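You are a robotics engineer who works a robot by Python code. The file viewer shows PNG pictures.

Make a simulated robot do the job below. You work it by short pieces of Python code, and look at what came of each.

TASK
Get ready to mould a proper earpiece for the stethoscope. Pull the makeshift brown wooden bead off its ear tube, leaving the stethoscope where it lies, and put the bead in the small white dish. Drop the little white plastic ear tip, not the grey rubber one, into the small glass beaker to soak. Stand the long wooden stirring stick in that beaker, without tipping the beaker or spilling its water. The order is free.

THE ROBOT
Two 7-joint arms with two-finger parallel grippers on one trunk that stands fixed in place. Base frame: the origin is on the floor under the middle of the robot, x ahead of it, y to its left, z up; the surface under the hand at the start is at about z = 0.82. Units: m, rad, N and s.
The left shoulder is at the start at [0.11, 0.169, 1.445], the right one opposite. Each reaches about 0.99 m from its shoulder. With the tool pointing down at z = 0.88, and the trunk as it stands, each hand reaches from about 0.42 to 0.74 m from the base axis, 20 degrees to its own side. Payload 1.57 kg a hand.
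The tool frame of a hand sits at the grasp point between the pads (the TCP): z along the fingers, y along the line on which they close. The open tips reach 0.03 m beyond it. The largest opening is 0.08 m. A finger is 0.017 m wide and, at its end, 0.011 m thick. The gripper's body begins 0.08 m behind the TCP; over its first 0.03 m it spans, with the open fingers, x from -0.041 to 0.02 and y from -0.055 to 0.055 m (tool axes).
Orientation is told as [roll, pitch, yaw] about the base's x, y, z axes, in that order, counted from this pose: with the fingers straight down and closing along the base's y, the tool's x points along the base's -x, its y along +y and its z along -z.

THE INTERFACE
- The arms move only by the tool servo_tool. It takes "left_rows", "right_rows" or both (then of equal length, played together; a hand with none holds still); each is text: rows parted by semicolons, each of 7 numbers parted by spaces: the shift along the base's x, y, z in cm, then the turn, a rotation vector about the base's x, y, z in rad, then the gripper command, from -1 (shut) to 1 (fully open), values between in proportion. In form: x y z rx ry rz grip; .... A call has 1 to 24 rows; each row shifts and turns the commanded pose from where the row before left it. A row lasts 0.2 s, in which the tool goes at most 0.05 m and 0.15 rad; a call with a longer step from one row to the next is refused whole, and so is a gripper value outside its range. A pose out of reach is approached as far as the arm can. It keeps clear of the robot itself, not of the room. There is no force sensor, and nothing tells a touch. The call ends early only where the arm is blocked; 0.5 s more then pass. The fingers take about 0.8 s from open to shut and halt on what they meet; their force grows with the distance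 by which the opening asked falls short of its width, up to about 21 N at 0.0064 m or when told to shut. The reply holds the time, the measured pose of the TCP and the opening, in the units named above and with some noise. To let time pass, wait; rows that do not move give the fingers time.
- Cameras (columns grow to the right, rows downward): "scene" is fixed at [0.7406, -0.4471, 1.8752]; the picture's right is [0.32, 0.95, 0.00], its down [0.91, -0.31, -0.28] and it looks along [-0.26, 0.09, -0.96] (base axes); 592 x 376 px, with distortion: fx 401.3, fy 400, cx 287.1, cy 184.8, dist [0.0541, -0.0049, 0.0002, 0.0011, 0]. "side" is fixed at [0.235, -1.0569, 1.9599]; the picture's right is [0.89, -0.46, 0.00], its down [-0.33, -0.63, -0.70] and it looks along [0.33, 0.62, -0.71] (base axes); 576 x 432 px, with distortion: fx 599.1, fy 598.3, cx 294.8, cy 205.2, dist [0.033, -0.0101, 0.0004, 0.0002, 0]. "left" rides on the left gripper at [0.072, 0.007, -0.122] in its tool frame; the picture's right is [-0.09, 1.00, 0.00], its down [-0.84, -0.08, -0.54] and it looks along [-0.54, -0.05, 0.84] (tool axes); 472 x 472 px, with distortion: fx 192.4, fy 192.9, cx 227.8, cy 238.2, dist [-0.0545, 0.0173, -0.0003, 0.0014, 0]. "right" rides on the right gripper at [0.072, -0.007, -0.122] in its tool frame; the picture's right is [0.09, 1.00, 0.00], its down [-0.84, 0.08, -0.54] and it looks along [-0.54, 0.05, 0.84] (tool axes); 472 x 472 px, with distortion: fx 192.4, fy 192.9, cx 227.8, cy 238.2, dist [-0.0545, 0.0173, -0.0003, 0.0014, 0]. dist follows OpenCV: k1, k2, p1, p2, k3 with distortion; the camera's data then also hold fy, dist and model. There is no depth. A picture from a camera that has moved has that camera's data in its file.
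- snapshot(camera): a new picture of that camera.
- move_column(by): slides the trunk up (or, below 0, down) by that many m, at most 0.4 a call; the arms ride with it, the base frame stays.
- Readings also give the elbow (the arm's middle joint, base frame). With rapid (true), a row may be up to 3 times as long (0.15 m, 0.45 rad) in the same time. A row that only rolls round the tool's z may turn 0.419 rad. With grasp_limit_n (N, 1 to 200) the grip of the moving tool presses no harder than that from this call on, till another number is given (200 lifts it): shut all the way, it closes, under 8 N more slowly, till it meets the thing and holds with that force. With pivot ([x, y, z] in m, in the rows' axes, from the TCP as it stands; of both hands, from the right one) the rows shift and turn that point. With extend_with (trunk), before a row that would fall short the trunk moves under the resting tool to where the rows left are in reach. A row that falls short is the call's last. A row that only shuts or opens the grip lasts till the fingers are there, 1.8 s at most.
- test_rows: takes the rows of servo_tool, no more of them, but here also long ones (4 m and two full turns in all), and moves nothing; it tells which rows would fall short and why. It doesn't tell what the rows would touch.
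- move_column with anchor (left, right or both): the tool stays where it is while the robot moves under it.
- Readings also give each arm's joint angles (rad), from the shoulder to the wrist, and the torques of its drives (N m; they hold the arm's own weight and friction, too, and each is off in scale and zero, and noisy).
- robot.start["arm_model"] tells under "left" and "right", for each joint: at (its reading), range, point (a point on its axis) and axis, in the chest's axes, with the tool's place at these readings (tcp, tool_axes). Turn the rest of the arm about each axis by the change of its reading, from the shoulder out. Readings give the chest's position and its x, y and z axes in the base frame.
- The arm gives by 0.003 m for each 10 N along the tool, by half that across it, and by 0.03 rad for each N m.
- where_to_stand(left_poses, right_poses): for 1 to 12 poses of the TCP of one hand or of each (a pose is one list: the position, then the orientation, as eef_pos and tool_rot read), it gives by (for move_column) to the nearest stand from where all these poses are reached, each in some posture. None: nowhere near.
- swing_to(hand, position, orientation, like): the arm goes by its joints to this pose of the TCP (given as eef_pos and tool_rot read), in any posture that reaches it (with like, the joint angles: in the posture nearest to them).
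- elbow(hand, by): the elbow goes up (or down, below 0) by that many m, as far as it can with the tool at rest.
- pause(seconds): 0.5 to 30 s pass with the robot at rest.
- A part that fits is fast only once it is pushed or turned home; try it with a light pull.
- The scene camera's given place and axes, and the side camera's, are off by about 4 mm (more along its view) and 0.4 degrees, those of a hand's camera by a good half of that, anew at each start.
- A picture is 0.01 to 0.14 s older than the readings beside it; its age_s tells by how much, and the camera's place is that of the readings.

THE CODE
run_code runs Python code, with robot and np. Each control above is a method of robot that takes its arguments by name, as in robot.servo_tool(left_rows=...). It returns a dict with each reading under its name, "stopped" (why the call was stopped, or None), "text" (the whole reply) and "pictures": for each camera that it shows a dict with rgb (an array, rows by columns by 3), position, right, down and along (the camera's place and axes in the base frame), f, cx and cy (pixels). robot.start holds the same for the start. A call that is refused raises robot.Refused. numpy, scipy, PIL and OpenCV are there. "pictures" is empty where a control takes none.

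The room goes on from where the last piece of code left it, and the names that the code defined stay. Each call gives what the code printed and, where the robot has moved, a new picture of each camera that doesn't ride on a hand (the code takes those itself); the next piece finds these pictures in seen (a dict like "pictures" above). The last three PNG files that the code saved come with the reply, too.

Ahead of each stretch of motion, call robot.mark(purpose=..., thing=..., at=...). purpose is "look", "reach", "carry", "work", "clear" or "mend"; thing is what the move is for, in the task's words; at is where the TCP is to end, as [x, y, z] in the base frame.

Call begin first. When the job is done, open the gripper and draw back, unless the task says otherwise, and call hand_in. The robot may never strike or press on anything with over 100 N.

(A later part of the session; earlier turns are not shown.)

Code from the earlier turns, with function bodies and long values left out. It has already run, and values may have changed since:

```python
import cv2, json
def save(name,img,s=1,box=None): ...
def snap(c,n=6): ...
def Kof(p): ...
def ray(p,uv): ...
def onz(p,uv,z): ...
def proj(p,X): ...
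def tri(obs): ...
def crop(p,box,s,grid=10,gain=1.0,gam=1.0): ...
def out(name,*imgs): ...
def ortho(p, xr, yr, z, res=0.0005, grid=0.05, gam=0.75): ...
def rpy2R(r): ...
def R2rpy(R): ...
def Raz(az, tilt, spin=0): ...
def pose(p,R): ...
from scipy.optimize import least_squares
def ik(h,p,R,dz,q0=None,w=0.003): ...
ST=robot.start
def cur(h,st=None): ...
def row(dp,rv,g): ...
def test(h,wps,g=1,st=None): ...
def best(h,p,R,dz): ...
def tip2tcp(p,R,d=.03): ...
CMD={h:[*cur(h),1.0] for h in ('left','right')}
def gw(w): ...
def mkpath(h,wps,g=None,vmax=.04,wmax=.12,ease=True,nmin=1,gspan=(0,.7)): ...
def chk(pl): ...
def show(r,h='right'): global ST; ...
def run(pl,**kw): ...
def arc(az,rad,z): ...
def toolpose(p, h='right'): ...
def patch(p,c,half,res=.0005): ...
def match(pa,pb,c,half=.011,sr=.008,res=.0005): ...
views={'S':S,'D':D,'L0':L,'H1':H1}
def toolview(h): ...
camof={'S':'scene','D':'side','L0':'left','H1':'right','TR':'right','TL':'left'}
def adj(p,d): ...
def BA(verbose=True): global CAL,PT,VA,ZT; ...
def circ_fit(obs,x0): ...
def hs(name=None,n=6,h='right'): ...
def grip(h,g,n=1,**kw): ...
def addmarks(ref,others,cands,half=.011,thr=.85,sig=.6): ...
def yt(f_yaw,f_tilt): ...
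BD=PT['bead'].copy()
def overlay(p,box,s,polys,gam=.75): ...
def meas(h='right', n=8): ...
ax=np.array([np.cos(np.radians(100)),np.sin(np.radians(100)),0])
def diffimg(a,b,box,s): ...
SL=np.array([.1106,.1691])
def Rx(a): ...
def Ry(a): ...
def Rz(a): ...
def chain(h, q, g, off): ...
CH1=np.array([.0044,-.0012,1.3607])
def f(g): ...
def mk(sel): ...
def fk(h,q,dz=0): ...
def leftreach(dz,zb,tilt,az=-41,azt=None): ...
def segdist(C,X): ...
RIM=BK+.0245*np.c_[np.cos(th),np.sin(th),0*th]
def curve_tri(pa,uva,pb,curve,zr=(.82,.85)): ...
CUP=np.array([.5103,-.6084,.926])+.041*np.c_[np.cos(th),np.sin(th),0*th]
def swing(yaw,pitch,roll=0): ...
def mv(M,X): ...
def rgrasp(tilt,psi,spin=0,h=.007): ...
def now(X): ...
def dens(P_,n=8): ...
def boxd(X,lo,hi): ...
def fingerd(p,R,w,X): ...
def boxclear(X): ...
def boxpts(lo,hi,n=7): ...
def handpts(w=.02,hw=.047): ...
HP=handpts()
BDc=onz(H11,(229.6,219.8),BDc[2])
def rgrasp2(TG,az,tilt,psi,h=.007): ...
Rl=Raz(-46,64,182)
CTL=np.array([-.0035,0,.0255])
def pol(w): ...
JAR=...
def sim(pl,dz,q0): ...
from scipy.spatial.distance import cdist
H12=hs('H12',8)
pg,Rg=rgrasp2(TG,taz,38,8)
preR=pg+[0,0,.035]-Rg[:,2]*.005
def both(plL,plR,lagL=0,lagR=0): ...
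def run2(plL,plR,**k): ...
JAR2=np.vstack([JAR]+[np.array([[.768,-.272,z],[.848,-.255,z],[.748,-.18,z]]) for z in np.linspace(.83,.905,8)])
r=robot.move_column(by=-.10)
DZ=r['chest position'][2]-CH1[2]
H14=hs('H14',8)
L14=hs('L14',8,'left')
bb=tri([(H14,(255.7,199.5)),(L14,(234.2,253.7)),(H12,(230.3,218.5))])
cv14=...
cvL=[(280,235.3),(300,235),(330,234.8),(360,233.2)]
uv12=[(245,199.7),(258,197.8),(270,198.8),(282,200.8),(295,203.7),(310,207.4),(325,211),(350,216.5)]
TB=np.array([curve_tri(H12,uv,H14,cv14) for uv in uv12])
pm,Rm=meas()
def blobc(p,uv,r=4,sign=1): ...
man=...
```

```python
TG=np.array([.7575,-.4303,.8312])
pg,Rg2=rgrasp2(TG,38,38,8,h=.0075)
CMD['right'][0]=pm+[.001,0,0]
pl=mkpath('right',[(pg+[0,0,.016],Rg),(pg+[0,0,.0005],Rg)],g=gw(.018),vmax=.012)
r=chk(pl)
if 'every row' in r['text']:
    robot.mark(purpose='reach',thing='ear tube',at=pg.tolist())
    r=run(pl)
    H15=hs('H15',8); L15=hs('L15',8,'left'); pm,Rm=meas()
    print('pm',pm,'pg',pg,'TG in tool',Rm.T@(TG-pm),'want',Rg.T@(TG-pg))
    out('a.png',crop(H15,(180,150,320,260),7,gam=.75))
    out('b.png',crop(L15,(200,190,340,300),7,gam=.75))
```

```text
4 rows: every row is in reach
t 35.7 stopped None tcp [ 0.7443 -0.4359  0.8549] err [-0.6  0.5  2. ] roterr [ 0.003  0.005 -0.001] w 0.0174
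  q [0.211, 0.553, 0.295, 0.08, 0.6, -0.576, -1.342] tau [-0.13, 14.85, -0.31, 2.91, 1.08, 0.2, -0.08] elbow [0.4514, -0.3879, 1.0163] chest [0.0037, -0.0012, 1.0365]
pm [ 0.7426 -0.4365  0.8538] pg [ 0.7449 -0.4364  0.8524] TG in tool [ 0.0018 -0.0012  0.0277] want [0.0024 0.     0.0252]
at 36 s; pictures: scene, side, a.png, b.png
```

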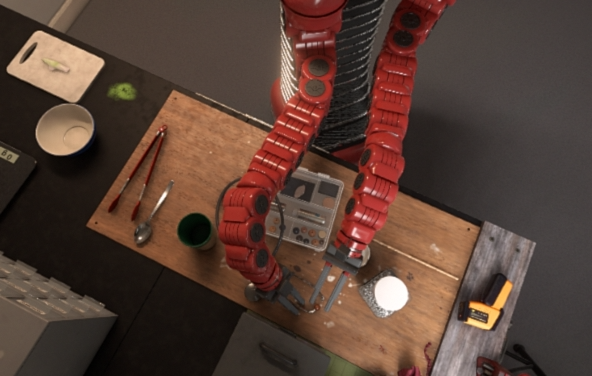

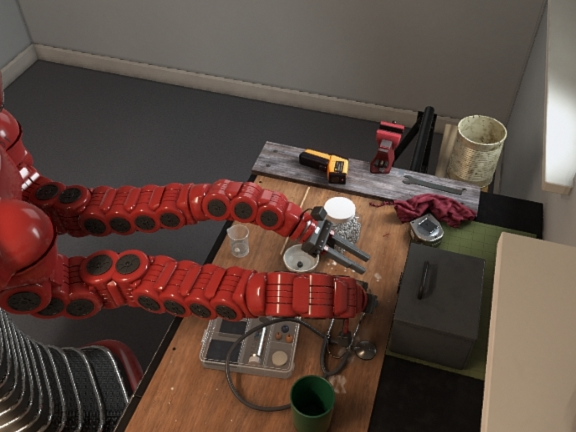

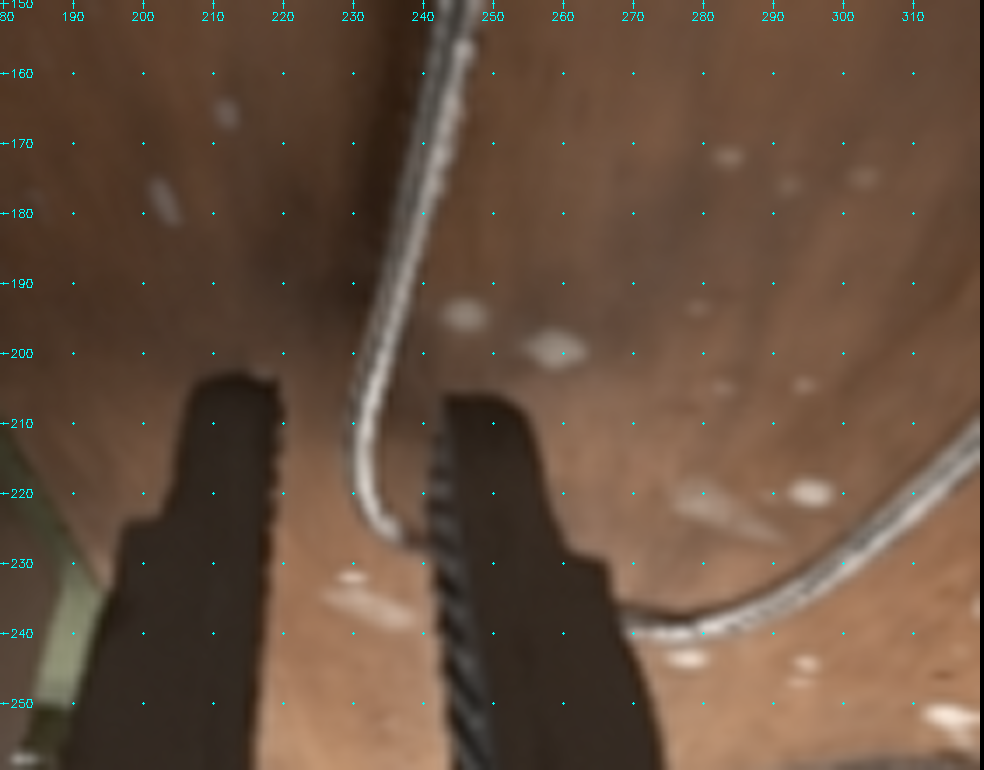

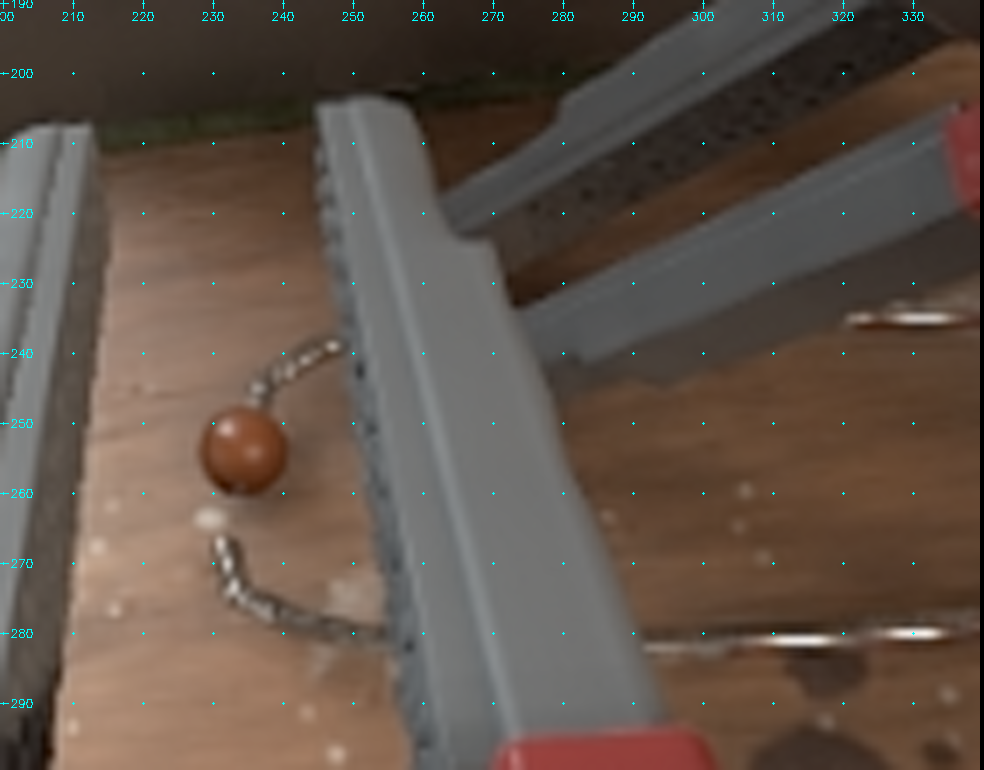

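```python
CMD['right'][0]=np.array([.7435,-.4362,.8543])
tgt=CMD['right'][0]+[0,0,-.003]
pl=mkpath('right',[(tgt,Rg)],g=gw(.012),gspan=(0,1)); pl['rows'].append(row([0,0,0],[0,0,0],-1)); pl['end'][2]=-1
robot.mark(purpose='reach',thing='ear tube',at=tgt.tolist())
r=run(pl,grasp_limit_n=200)
H16=hs('H16',8); L16=hs('L16',8,'left'); pm,Rm=meas(); D16=adj(snap('side',8),CAL['side'])
print('pm',pm,'TG in tool',Rm.T@(TG-pm))
out('a.png',crop(H16,(180,150,320,260),7,gam=.75))
out('b.png',crop(L16,(200,190,340,300),7,gam=.75))
```

```text
t 36.4 stopped None tcp [ 0.7425 -0.4356  0.8533] err [-1.   0.6  2. ] roterr [ 0.002 -0.001 -0.001] w 0.0039
  q [0.201, 0.548, 0.304, 0.087, 0.616, -0.576, -1.344] tau [-0.29, 9.16, -0.65, 0.08, 0.6, -1.35, -0.11] elbow [0.4484, -0.3934, 1.0097] chest [0.0035, -0.0012, 1.0366]
pm [ 0.743  -0.4369  0.8511] TG in tool [ 0.0003 -0.0009  0.0255]
at 36 s; pictures: scene, side, a.png, b.png
```

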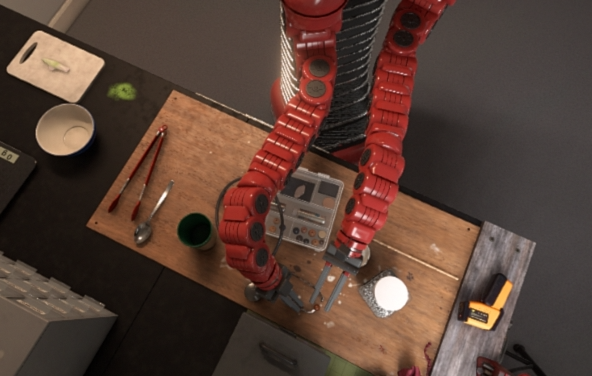

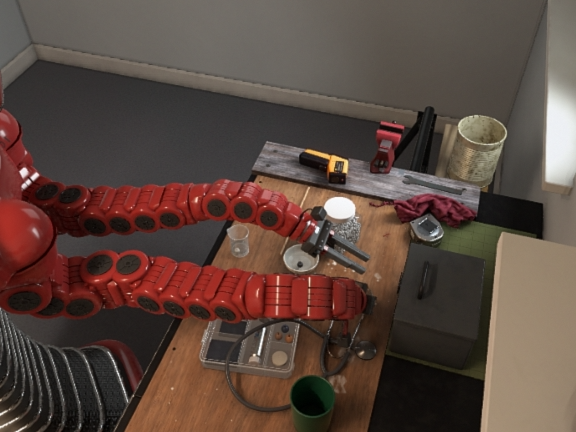

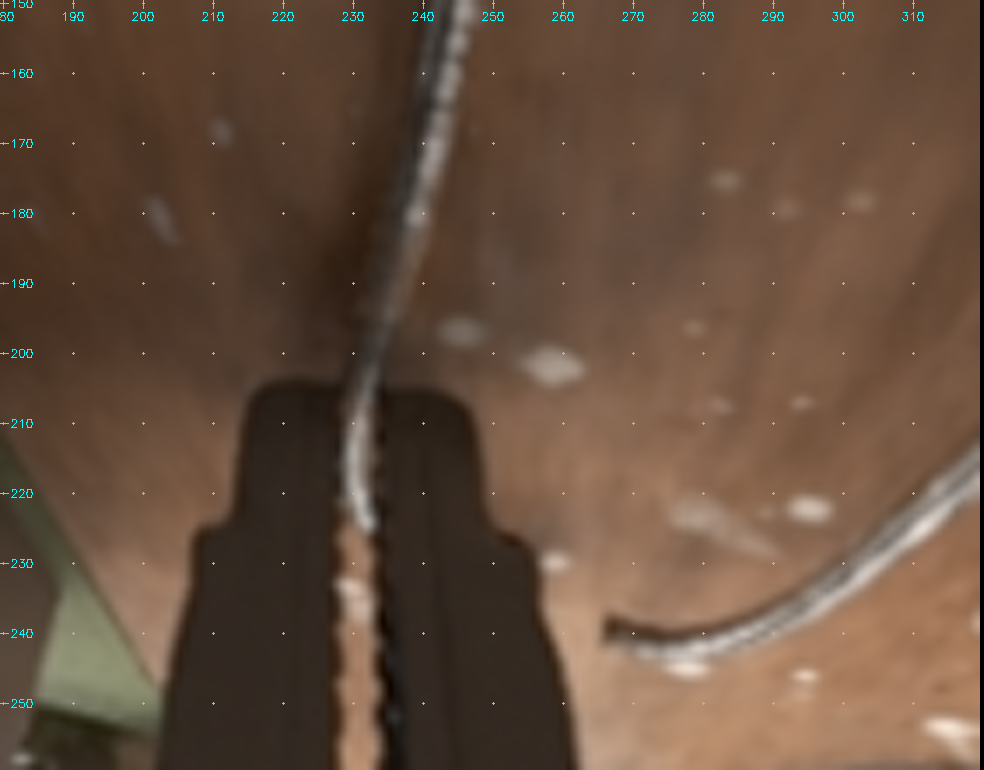

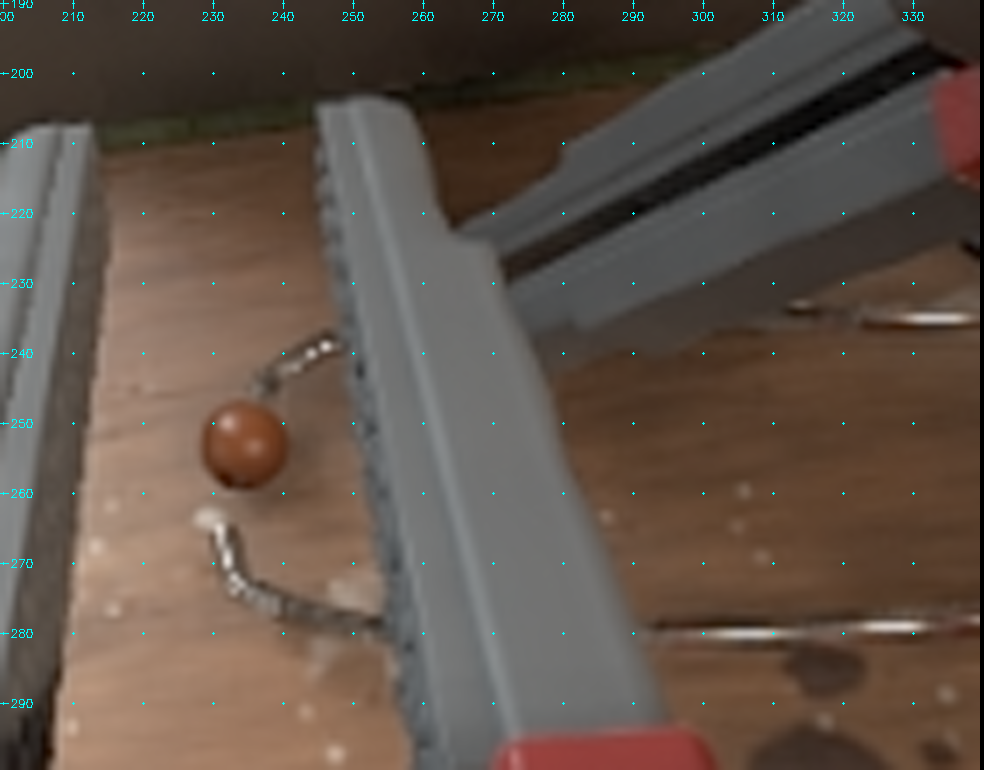

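```python
YP=np.array([.584,-.540,.8235]); BDc=np.array([.7762,-.387,.8264])
M=swing(1.3,5.6); b=mv(M,BDc); print('bead to',b,np.linalg.norm(b[:2]-SL))
CMD['right'][0]=np.array([.743,-.4362,.8515]); p0=CMD['right'][0].copy(); HOLD0=(p0.copy(),Rg.copy())
plR=mkpath('right',[(mv(M,p0),M@Rg)],vmax=.006)
pmL,RmL=meas('left'); print(pmL,ST['left_eef_pos'])
CMD['left'][0]=(pmL+ST['left_eef_pos'])/2
pL=b-Rl@CTL
plL=mkpath('left',[(pL+[0,0,.02],Rl)],g=gw(.027),vmax=.011)
kw=both(plL,plR); r=robot.test_rows(**kw); print(len(plL['rows']),len(plR['rows']),r['text'])
XR=plR['end'][0]+handpts(.004)@plR['end'][1].T
for dzz in (.02,0):
    XL=pL+[0,0,dzz]+handpts(.027)@Rl.T; print('hands',cdist(XR,XL).min(),'jar',cdist(XL,JAR2).min(),'low body',XL[:343,2].min())
print('R box',boxclear(XR),'R cup',cdist(XR,CUP).min())
if 'every row' in r['text']:
    robot.mark(purpose='reach',thing='brown wooden bead',at=pL.tolist())
    r=run2(plL,plR)
    H17=hs('H17',8); L17=hs('L17',8,'left'); D17=adj(snap('side',8),CAL['side']); S17=adj(snap('scene',8),CAL['scene'])
    out('a.png',overlay(H17,(180,150,340,290),6,[([b],(0,255,0))]))
    out('b.png',overlay(L17,(180,180,320,300),7,[([b],(0,255,0))]))
    out('c.png',crop(D17,(270,200,400,330),6,gam=.75),crop(S17,(260,220,390,340),6,gam=.75))
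```

```text
bead to [ 0.7716 -0.3836  0.8504] 0.8616028753631497
[ 0.7527 -0.3659  0.9253] [0.7512, -0.3663, 0.9244]
5 4 every row is in reach
hands 0.013165464300852334 jar 0.03200124203346228 low body 0.8814482147777413
hands 0.006775352690251105 jar 0.029428255891498636 low body 0.8614482147777413
R box 0.037916190648195056 R cup 0.06844548909298173
t 38.3 stopped None tcp [ 0.7577 -0.3672  0.8847] err [1.1 1.1 0. ] roterr [0.008 0.    0.004] w 0.0269
  q [-0.843, 0.55, 0.133, 0.007, 0.337, -0.199, 2.702] tau [-1.03, 16.2, 1.8, 5.51, 0.35, 0.75, 0.23] elbow [0.4341, -0.0952, 0.9927] chest [0.0036, -0.0012, 1.0365]
t 38.3 stopped None tcp [ 0.7373 -0.4334  0.8688] err [-0.5  1.5 -1. ] roterr [-0.002  0.005 -0.002] w 0.0039
  q [0.168, 0.546, 0.354, 0.091, 0.728, -0.588, -1.377] tau [-0.03, 14.79, -0.81, 2.82, 1.27, 0.27, -0.09] elbow [0.4375, -0.3977, 1.0091] chest [0.0036, -0.0012, 1.0365]
at 38 s; pictures: scene, side, a.png, b.png, c.png
```

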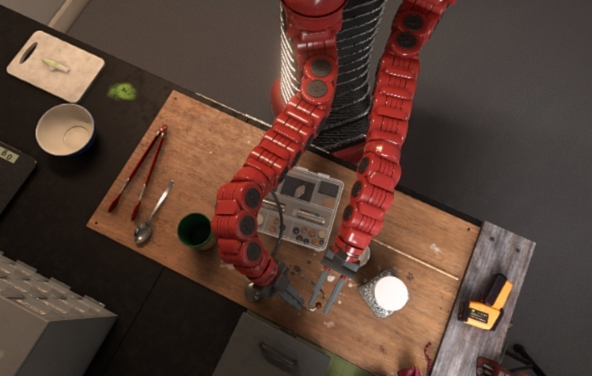

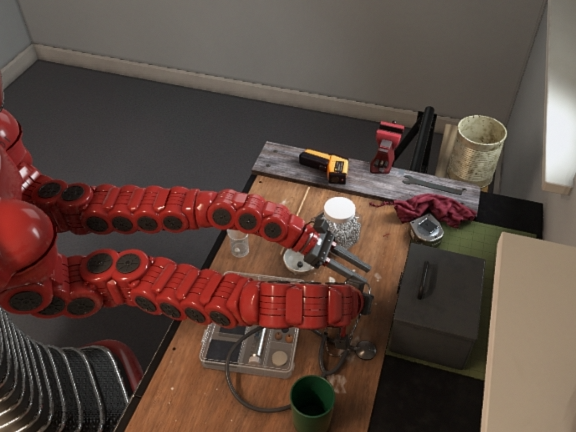

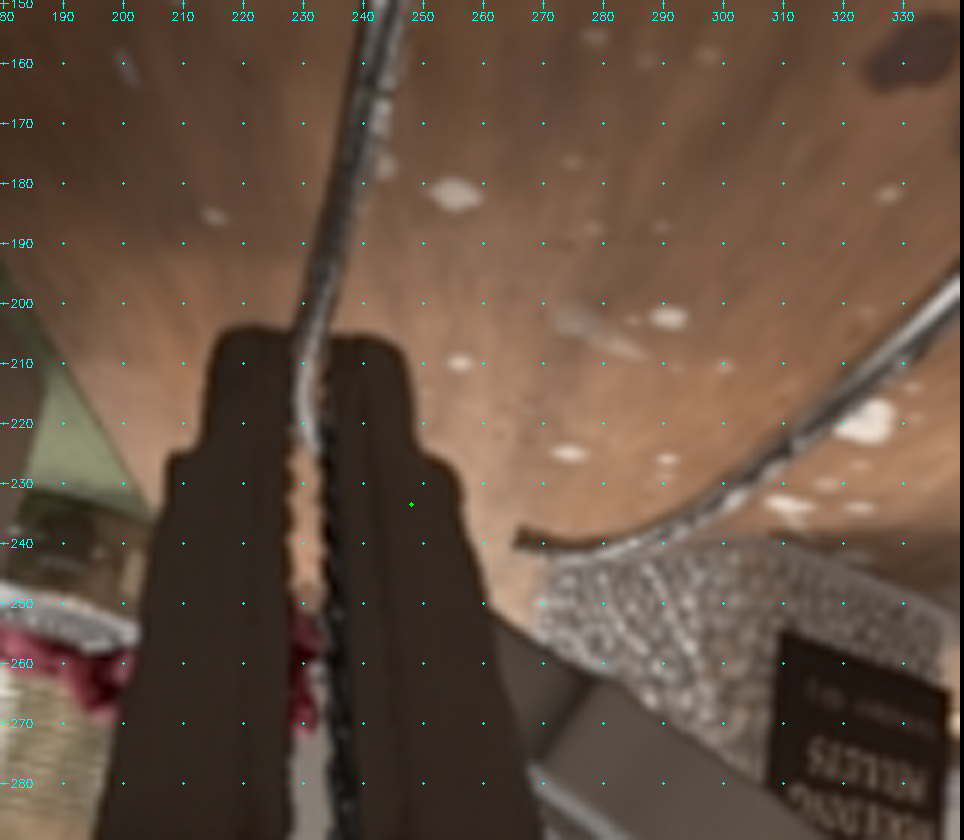

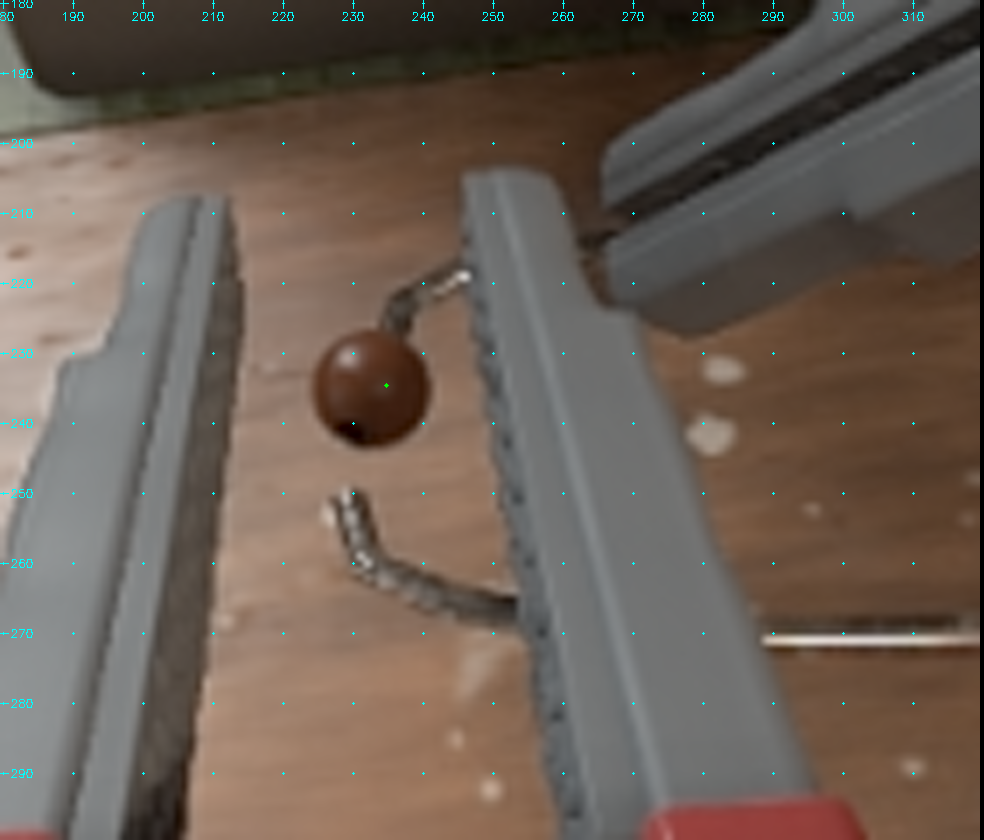

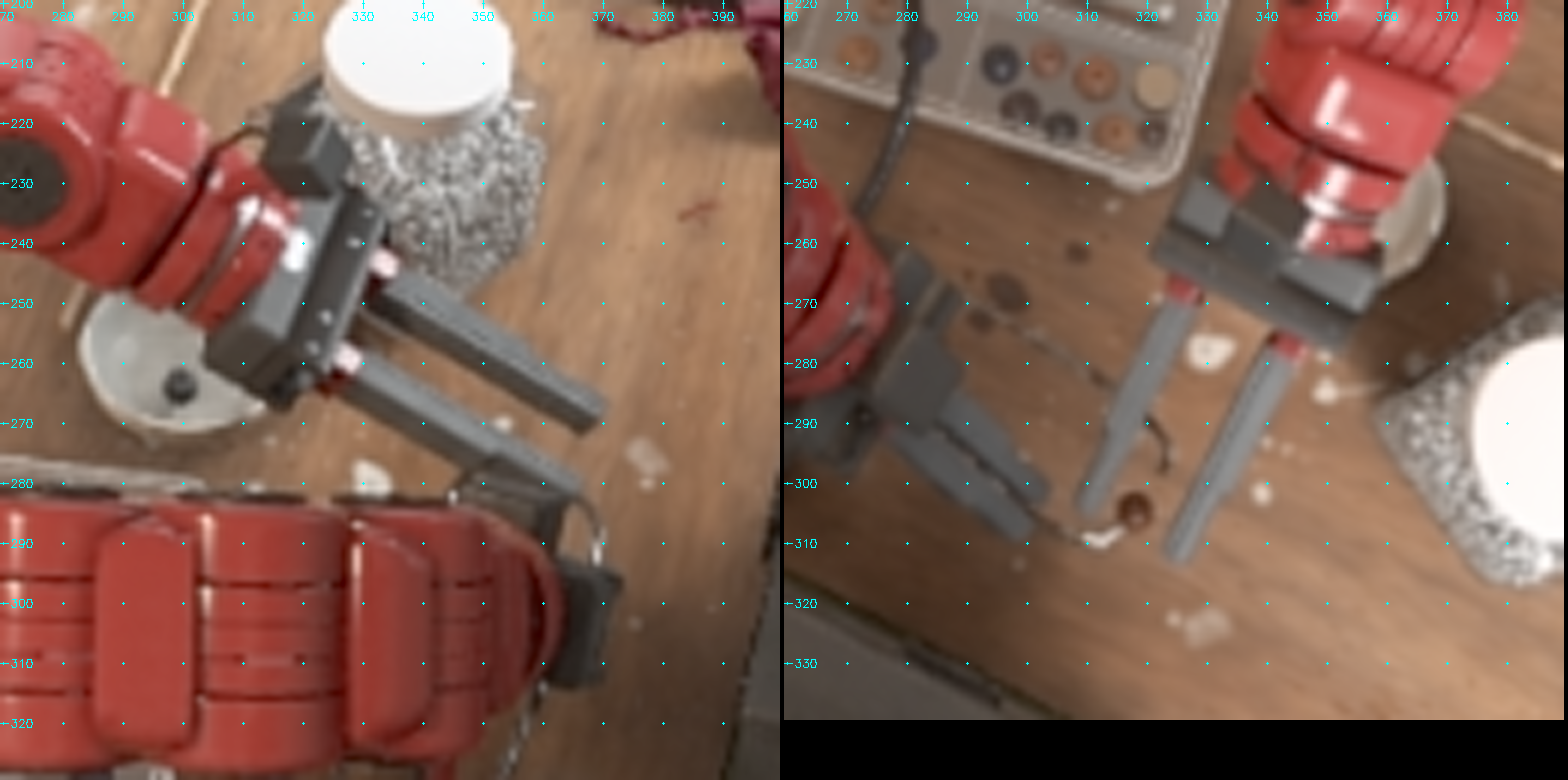

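```python
pmL,RmL=meas('left')
o,d=ray(L17,(232.7,235)); print('dist pred',np.linalg.norm(b-o))
ot=tri([(H17,(265.7,239.3)),(L17,(229,249.7)),(S17,(323,298))]); print('other tip',ot)
bt=tri([(L17,(232.7,235)),(S17,(318,304.3))]); print(bt)
def sphere_fit(p,uv0,r0):
    # radial edge search on the red-minus-blue contrast free luminance
    im=cv2.GaussianBlur(p['rgb'].mean(2).astype(np.float32),(0,0),.6); P_=[]
    for a in np.linspace(0,2*np.pi,36,endpoint=False):
        rr=np.arange(r0-3,r0+3,.1); x=(uv0[0]+rr*np.cos(a)).astype(np.float32); y=(uv0[1]+rr*np.sin(a)).astype(np.float32)
        v=cv2.remap(im,x[None],y[None],cv2.INTER_CUBIC)[0]; g=np.convolve(np.gradient(v),np.ones(7)/7,'same'); k=g.argmax(); P_.append((x[k],y[k]))
    P_=np.array(P_); s=least_squares(lambda c:np.hypot(P_[:,0]-c[0],P_[:,1]-c[1])-c[2],[uv0[0],uv0[1],r0],loss='cauchy',f_scale=.3); return s.x
for nm,p,uv,r0,X in (('H7',VA['H7'],(228.3,204.9),7.3,BD),('L14',L14,(234.2,253.7),6.2,BDc),('H12',H12,(230.3,218.5),9,BDc),('L17',L17,(232.7,235),8.3,b)):
    c=sphere_fit(p,uv,r0); print(nm,c,'dia',2*c[2]/192.6*np.linalg.norm(X-p['position']))
for dist in (.182,.185,.188):
    X=o+d*dist; print(dist,X,RmL.T@(X-pmL))
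```

```text
dist pred 0.18212213829067078
other tip (array([ 0.7619, -0.3663,  0.8527]), [0.0012, 0.0025, 0.0019])
(array([ 0.7707, -0.3815,  0.8533]), [0.0009, 0.0009])
H7 [226.8005 204.4387   8.6264] dia 0.01903187019435086
L14 [234.1362 253.9305   6.5107] dia 0.016515675121430373
H12 [230.5018 218.2186   8.9241] dia 0.015424916264003646
L17 [232.4767 235.1315   8.5132] dia 0.016100114316574224
0.182 [ 0.7728 -0.382   0.8504] [-0.0227  0.0008  0.0328]
0.185 [ 0.774  -0.3831  0.8479] [-0.0243  0.0007  0.0353]
0.188 [ 0.7752 -0.3841  0.8453] [-0.0258  0.0006  0.0379]
at 38 s; pictures: none, as the robot has not moved
```

```python
bnow=o+d*.182
CTL=np.array([-.003,0,.025])
CMD['left'][0]=pmL.copy()
tgt=pmL+RmL@(RmL.T@(bnow-pmL)-CTL)
pl=mkpath('left',[(tgt,Rl)],g=gw(.024),vmax=.009,gspan=(0,.4))
r=chk(pl)
if 'every row' in r['text']:
    robot.mark(purpose='reach',thing='brown wooden bead',at=tgt.tolist())
    r=run(pl)
    H18=hs('H18',8); L18=hs('L18',8,'left'); pmL,RmL=meas('left')
    print('bead in tool',RmL.T@(bnow-pmL))
    C=fk('left',r['left_joint angles'],DZ)[2]; print('rim',segdist(C,RIM))
    TLv=adj(views['TL'],CAL['left']); print('want px',proj(TLv,CTL))
    out('a.png',crop(H18,(200,190,320,290),8,gam=.6))
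    out('b.png',overlay(L18,(190,180,300,280),9,[([bnow],(0,255,0))]))
```

```text
4 rows: every row is in reach
t 39.5 stopped None tcp [ 0.7565 -0.3672  0.8629] err [-1.5 -0.2 -1.3] roterr [0.008 0.    0.004] w 0.0241
  q [-0.843, 0.534, 0.133, 0.002, 0.387, -0.178, 2.656] tau [-1.37, 15.26, 2.03, 5.56, 0.38, 0.61, 0.17] elbow [0.4367, -0.096, 0.9818] chest [0.0035, -0.0011, 1.0466]
bead in tool [-0.0039  0.0013  0.0246]
rim 0.08474702889377911
want px [230.2509 220.4195]
at 39 s; pictures: scene, side, a.png, b.png
```

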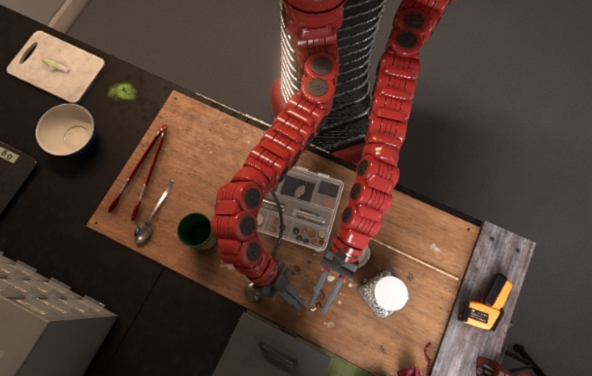

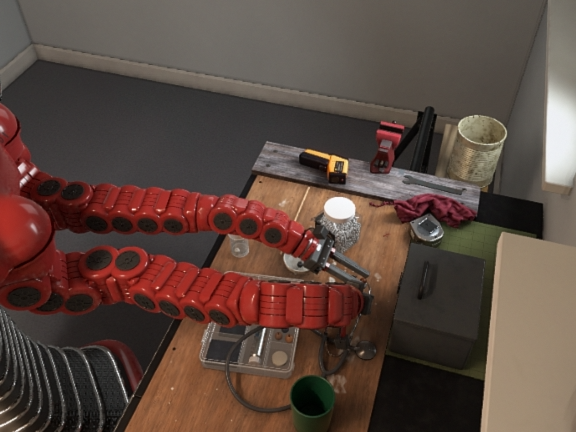

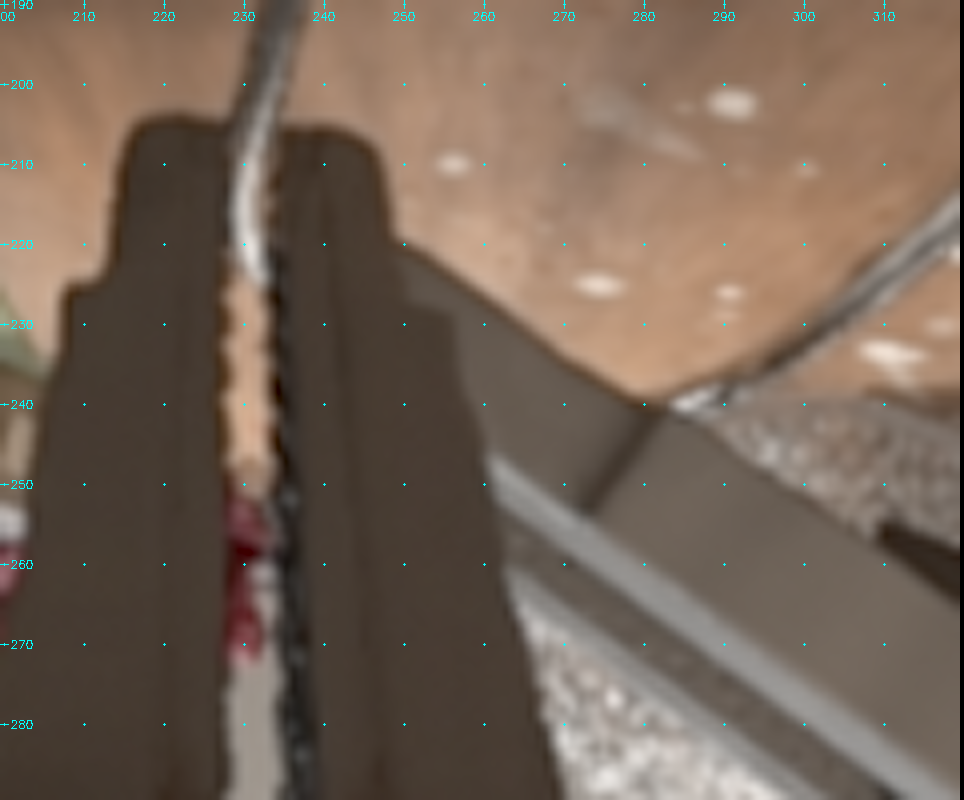

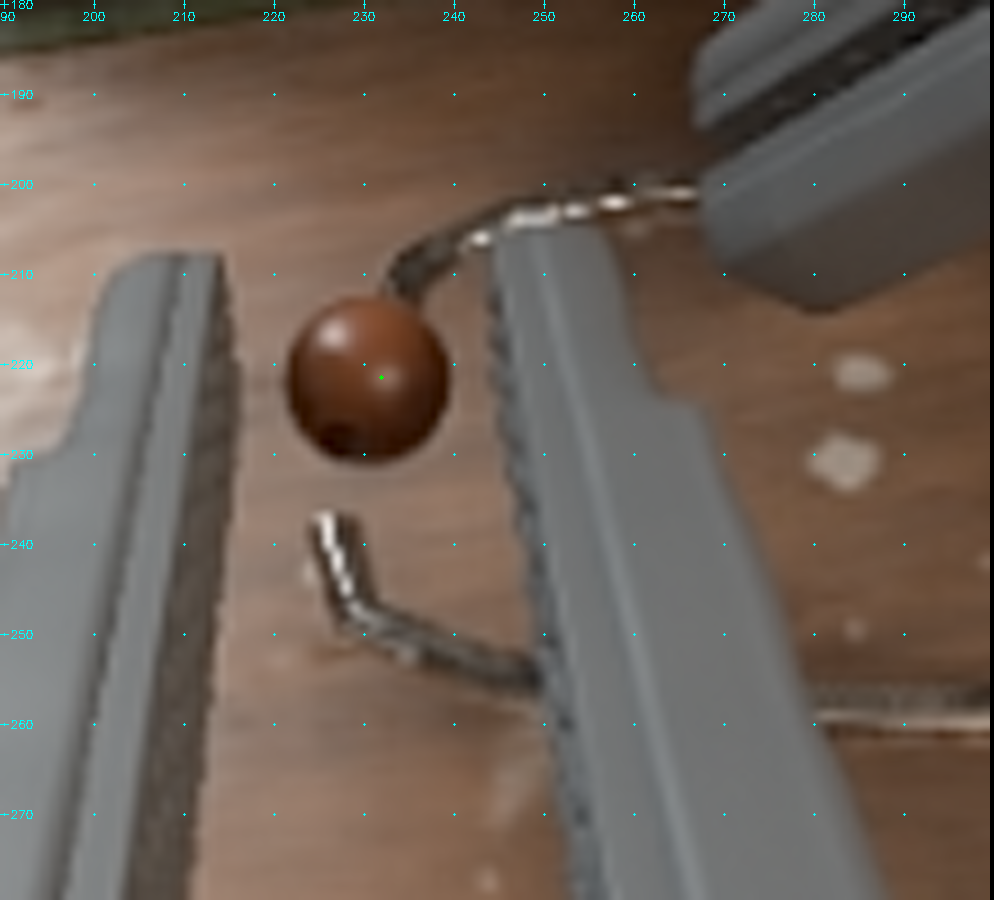

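```python
DZ=ST['chest position'][2]-CH1[2]
robot.mark(purpose='reach',thing='brown wooden bead',at=pmL.tolist())
r=grip('left',-1,grasp_limit_n=20); show(r,'right')
H19=hs('H19',8); L19=hs('L19',8,'left'); pmL,RmL=meas('left')
out('b.png',crop(L19,(190,180,300,280),9,gam=.7))
# bore direction from the hole seen before closing
o,d=ray(L18,(230.4,221.7)); cb=o+d*.166; o2,d2=ray(L18,(227.2,228.3))
tt=(cb-o2)@d2; hh=np.sqrt(max(.0078**2-np.sum((o2+d2*tt-cb)**2),0)); hole=o2+d2*(tt-hh); a_=(hole-cb)/np.linalg.norm(hole-cb); print('bore from hole',a_,np.degrees(np.arctan2(a_[1],a_[0])))
AXn=swing(1.3,5.6)@Rz(np.radians(2.9+11.7))@ax; print('bore from model',AXn,np.degrees(np.arctan2(AXn[1],AXn[0])),proj(L18,cb+AXn*.0078),proj(L18,cb-AXn*.012),proj(L18,cb+AXn*.0187))
```

```text
t 40.0 stopped None tcp [ 0.7549 -0.3694  0.8637] err [-3.1 -2.4 -0.5] roterr [0.009 0.001 0.002] w 0.0144
  q [-0.846, 0.536, 0.134, 0.0, 0.386, -0.176, 2.656] tau [-1.49, 16.21, 1.41, 6.39, 0.41, 0.73, 0.16] elbow [0.4383, -0.0975, 0.9816] chest [0.0034, -0.0011, 1.0466]
t 40.0 stopped None tcp [ 0.7371 -0.4337  0.8689] err [-0.7  1.2 -0.9] roterr [ 0.001  0.005 -0.003] w 0.0039
  q [0.161, 0.536, 0.36, 0.093, 0.747, -0.583, -1.388] tau [-0.27, 13.93, -0.59, 2.83, 1.26, 0.14, -0.05] elbow [0.4395, -0.3942, 1.0143] chest [0.0034, -0.0011, 1.0466]
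bore from hole [-0.3582  0.9243  0.132 ] 111.18176419428285
bore from model [-0.4377  0.8988  0.0235] 115.96387460294743 [228.0385 229.0566] [233.8521 211.0088] [224.5312 239.9562]
at 40 s; pictures: scene, side, b.png
```

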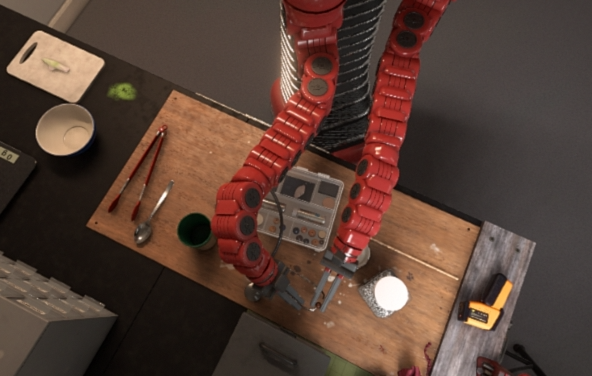

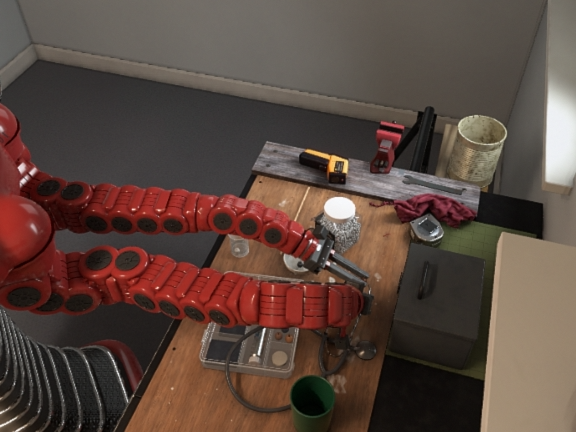

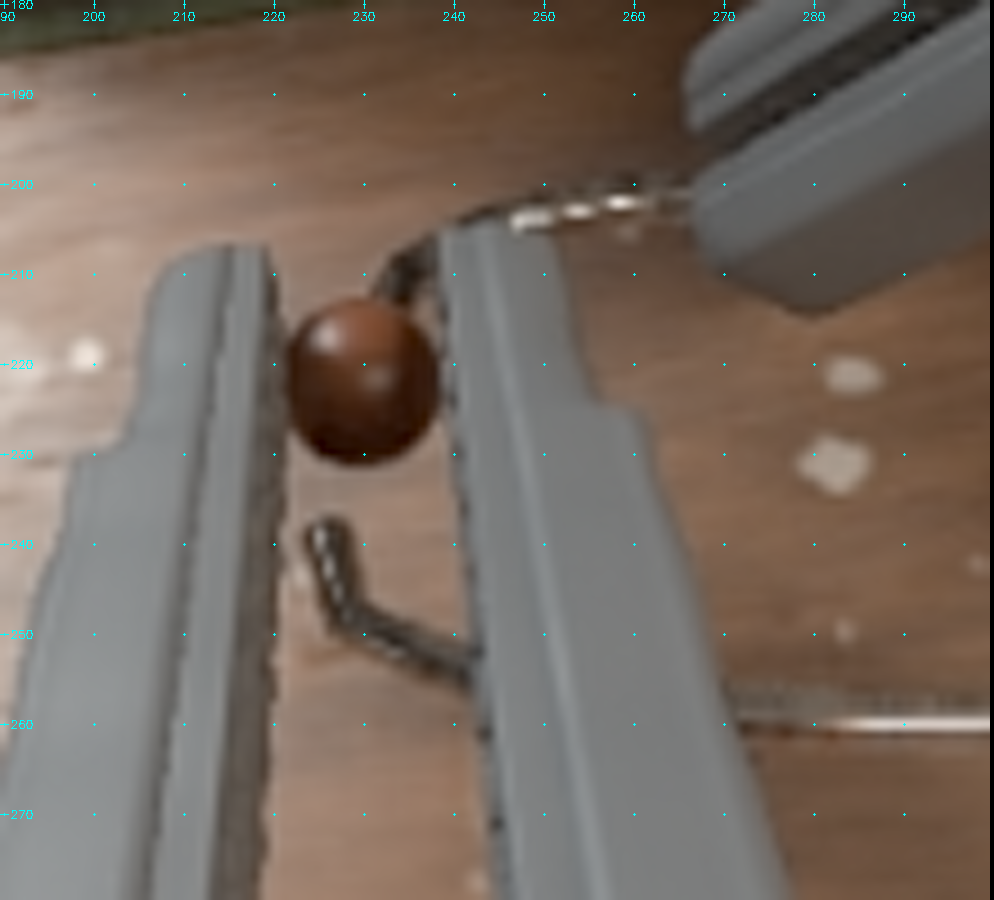

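```python
AXp=np.array([np.cos(np.radians(114.5)),np.sin(np.radians(114.5)),.04]); AXp/=np.linalg.norm(AXp)
CMD['left'][0]=pmL.copy(); pL0=pmL.copy()
tgt=pmL+AXp*.008
pl=mkpath('left',[(tgt,Rl)],vmax=.0028,ease=False)
r=chk(pl)
if 'every row' in r['text']:
    robot.mark(purpose='work',thing='brown wooden bead',at=tgt.tolist())
    r=run(pl); show(r,'right')
    H20=hs('H20',8); L20=hs('L20',8,'left'); pmL,RmL=meas('left'); print('moved',pmL-pL0)
    C=fk('left',r['left_joint angles'],r['chest position'][2]-CH1[2])[2]; print('rim',segdist(C,RIM))
    out('b.png',crop(L20,(190,180,300,280),9,gam=.7))
    out('a.png',crop(H20,(200,190,320,290),8,gam=.6),crop(adj(snap('scene',8),CAL['scene']),(290,270,350,330),12,gam=.7))
```

```text
3 rows: every row is in reach
t 41.8 stopped None tcp [ 0.753  -0.361   0.8629] err [-1.2 -1.2 -1.9] roterr [ 0.006 -0.004  0.002] w 0.0143
  q [-0.96, 0.51, 0.216, 0.024, 0.471, -0.192, 2.588] tau [-0.57, 13.18, 2.19, 5.67, 0.38, 0.3, 0.11] elbow [0.4307, -0.0958, 0.9779] chest [0.0037, -0.0021, 1.0613]
t 41.8 stopped None tcp [ 0.7371 -0.4336  0.8686] err [-0.7  1.3 -1.2] roterr [-0.001  0.005 -0.005] w 0.0039
  q [0.154, 0.525, 0.367, 0.093, 0.766, -0.578, -1.396] tau [-0.55, 15.06, -0.62, 3.19, 1.36, 0.34, -0.09] elbow [0.4367, -0.3966, 1.0185] chest [0.0037, -0.0021, 1.0613]
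moved [-0.0031  0.0063 -0.0001]
rim 0.09132200665075318
at 42 s; pictures: scene, side, b.png, a.png
```

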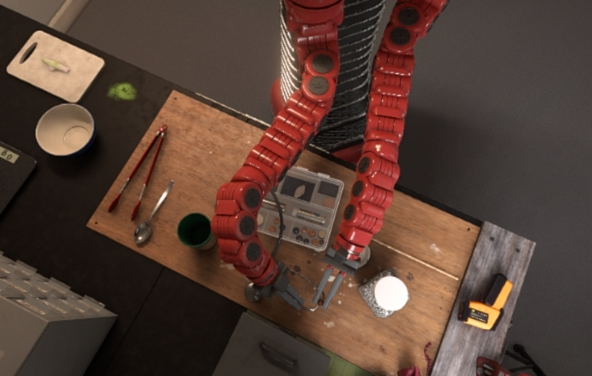

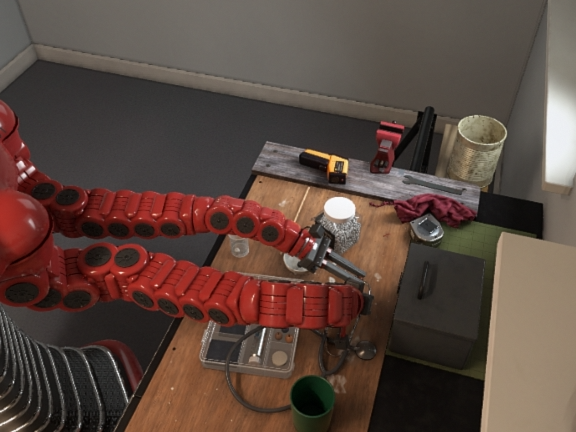

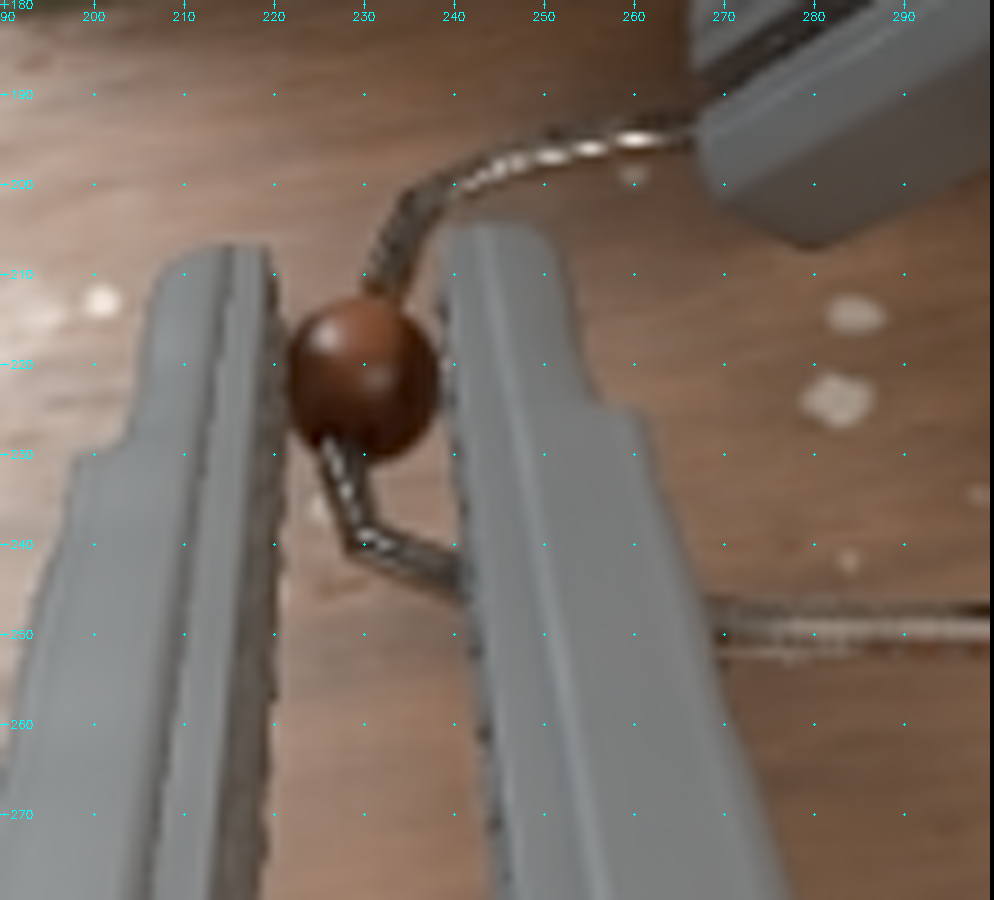

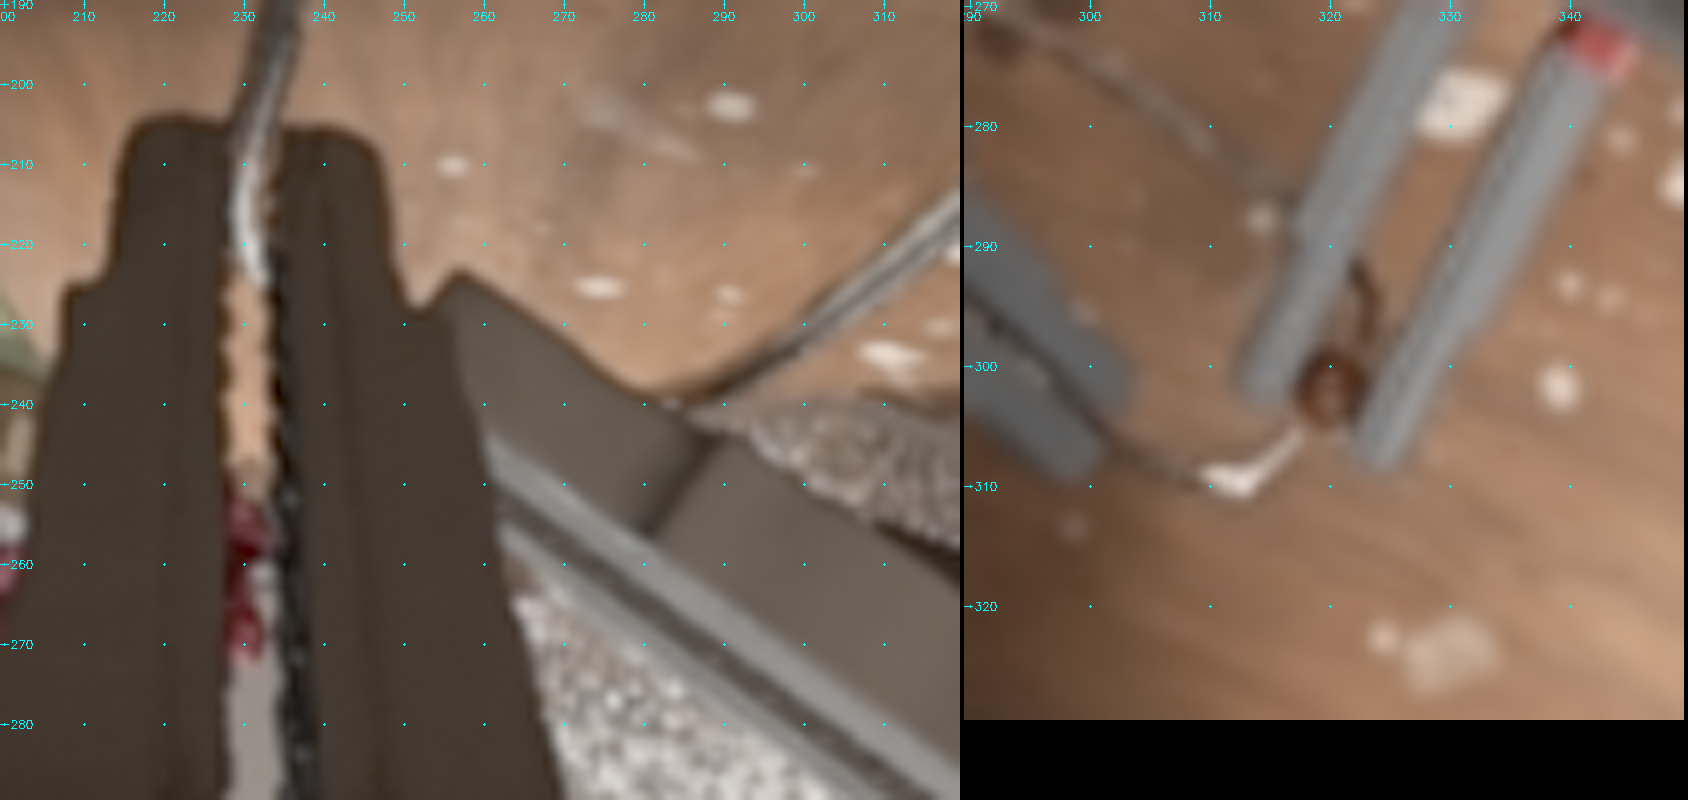

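```python
L20b=adj(snap('left',24),CAL['left']); S20=adj(snap('scene',24),CAL['scene']); D20=adj(snap('side',16),CAL['side'])
out('a.png',crop(L19,(212,192,252,256),15,gam=.6),crop(L20b,(212,192,252,256),15,gam=.6))
out('b.png',crop(S20,(305,286,333,316),24,gam=.7),crop(D20,(345,265,385,305),18,gam=.7))
o,d=ray(L20b,(229.4,221.7)); cb=o+d*.166; print('bead',cb)
for s_ in (-.026,-.022,-.018,-.014,-.0104,-.008,.008,.01):
    print(s_,proj(L20b,cb+AXp*s_),proj(S20,cb+AXp*s_)-proj(S20,cb))
```

```text
bead [ 0.7695 -0.3748  0.8498]
-0.026 [237.3376 199.9248] [-7.5999  7.661 ]
-0.022 [236.196  203.0577] [-6.4265  6.4774]
-0.018 [235.0275 206.2653] [-5.2546  5.2956]
-0.014 [233.8313 209.5498] [-4.0842  4.1156]
-0.0104 [232.7302 212.5738] [-3.0322  3.0552]
-0.008 [231.9829 214.6265] [-2.3316  2.3491]
0.008 [226.7155 229.1058] [ 2.3256 -2.3419]
0.01 [226.0202 231.0183] [ 2.9061 -2.9263]
at 42 s; pictures: a.png, b.png
```

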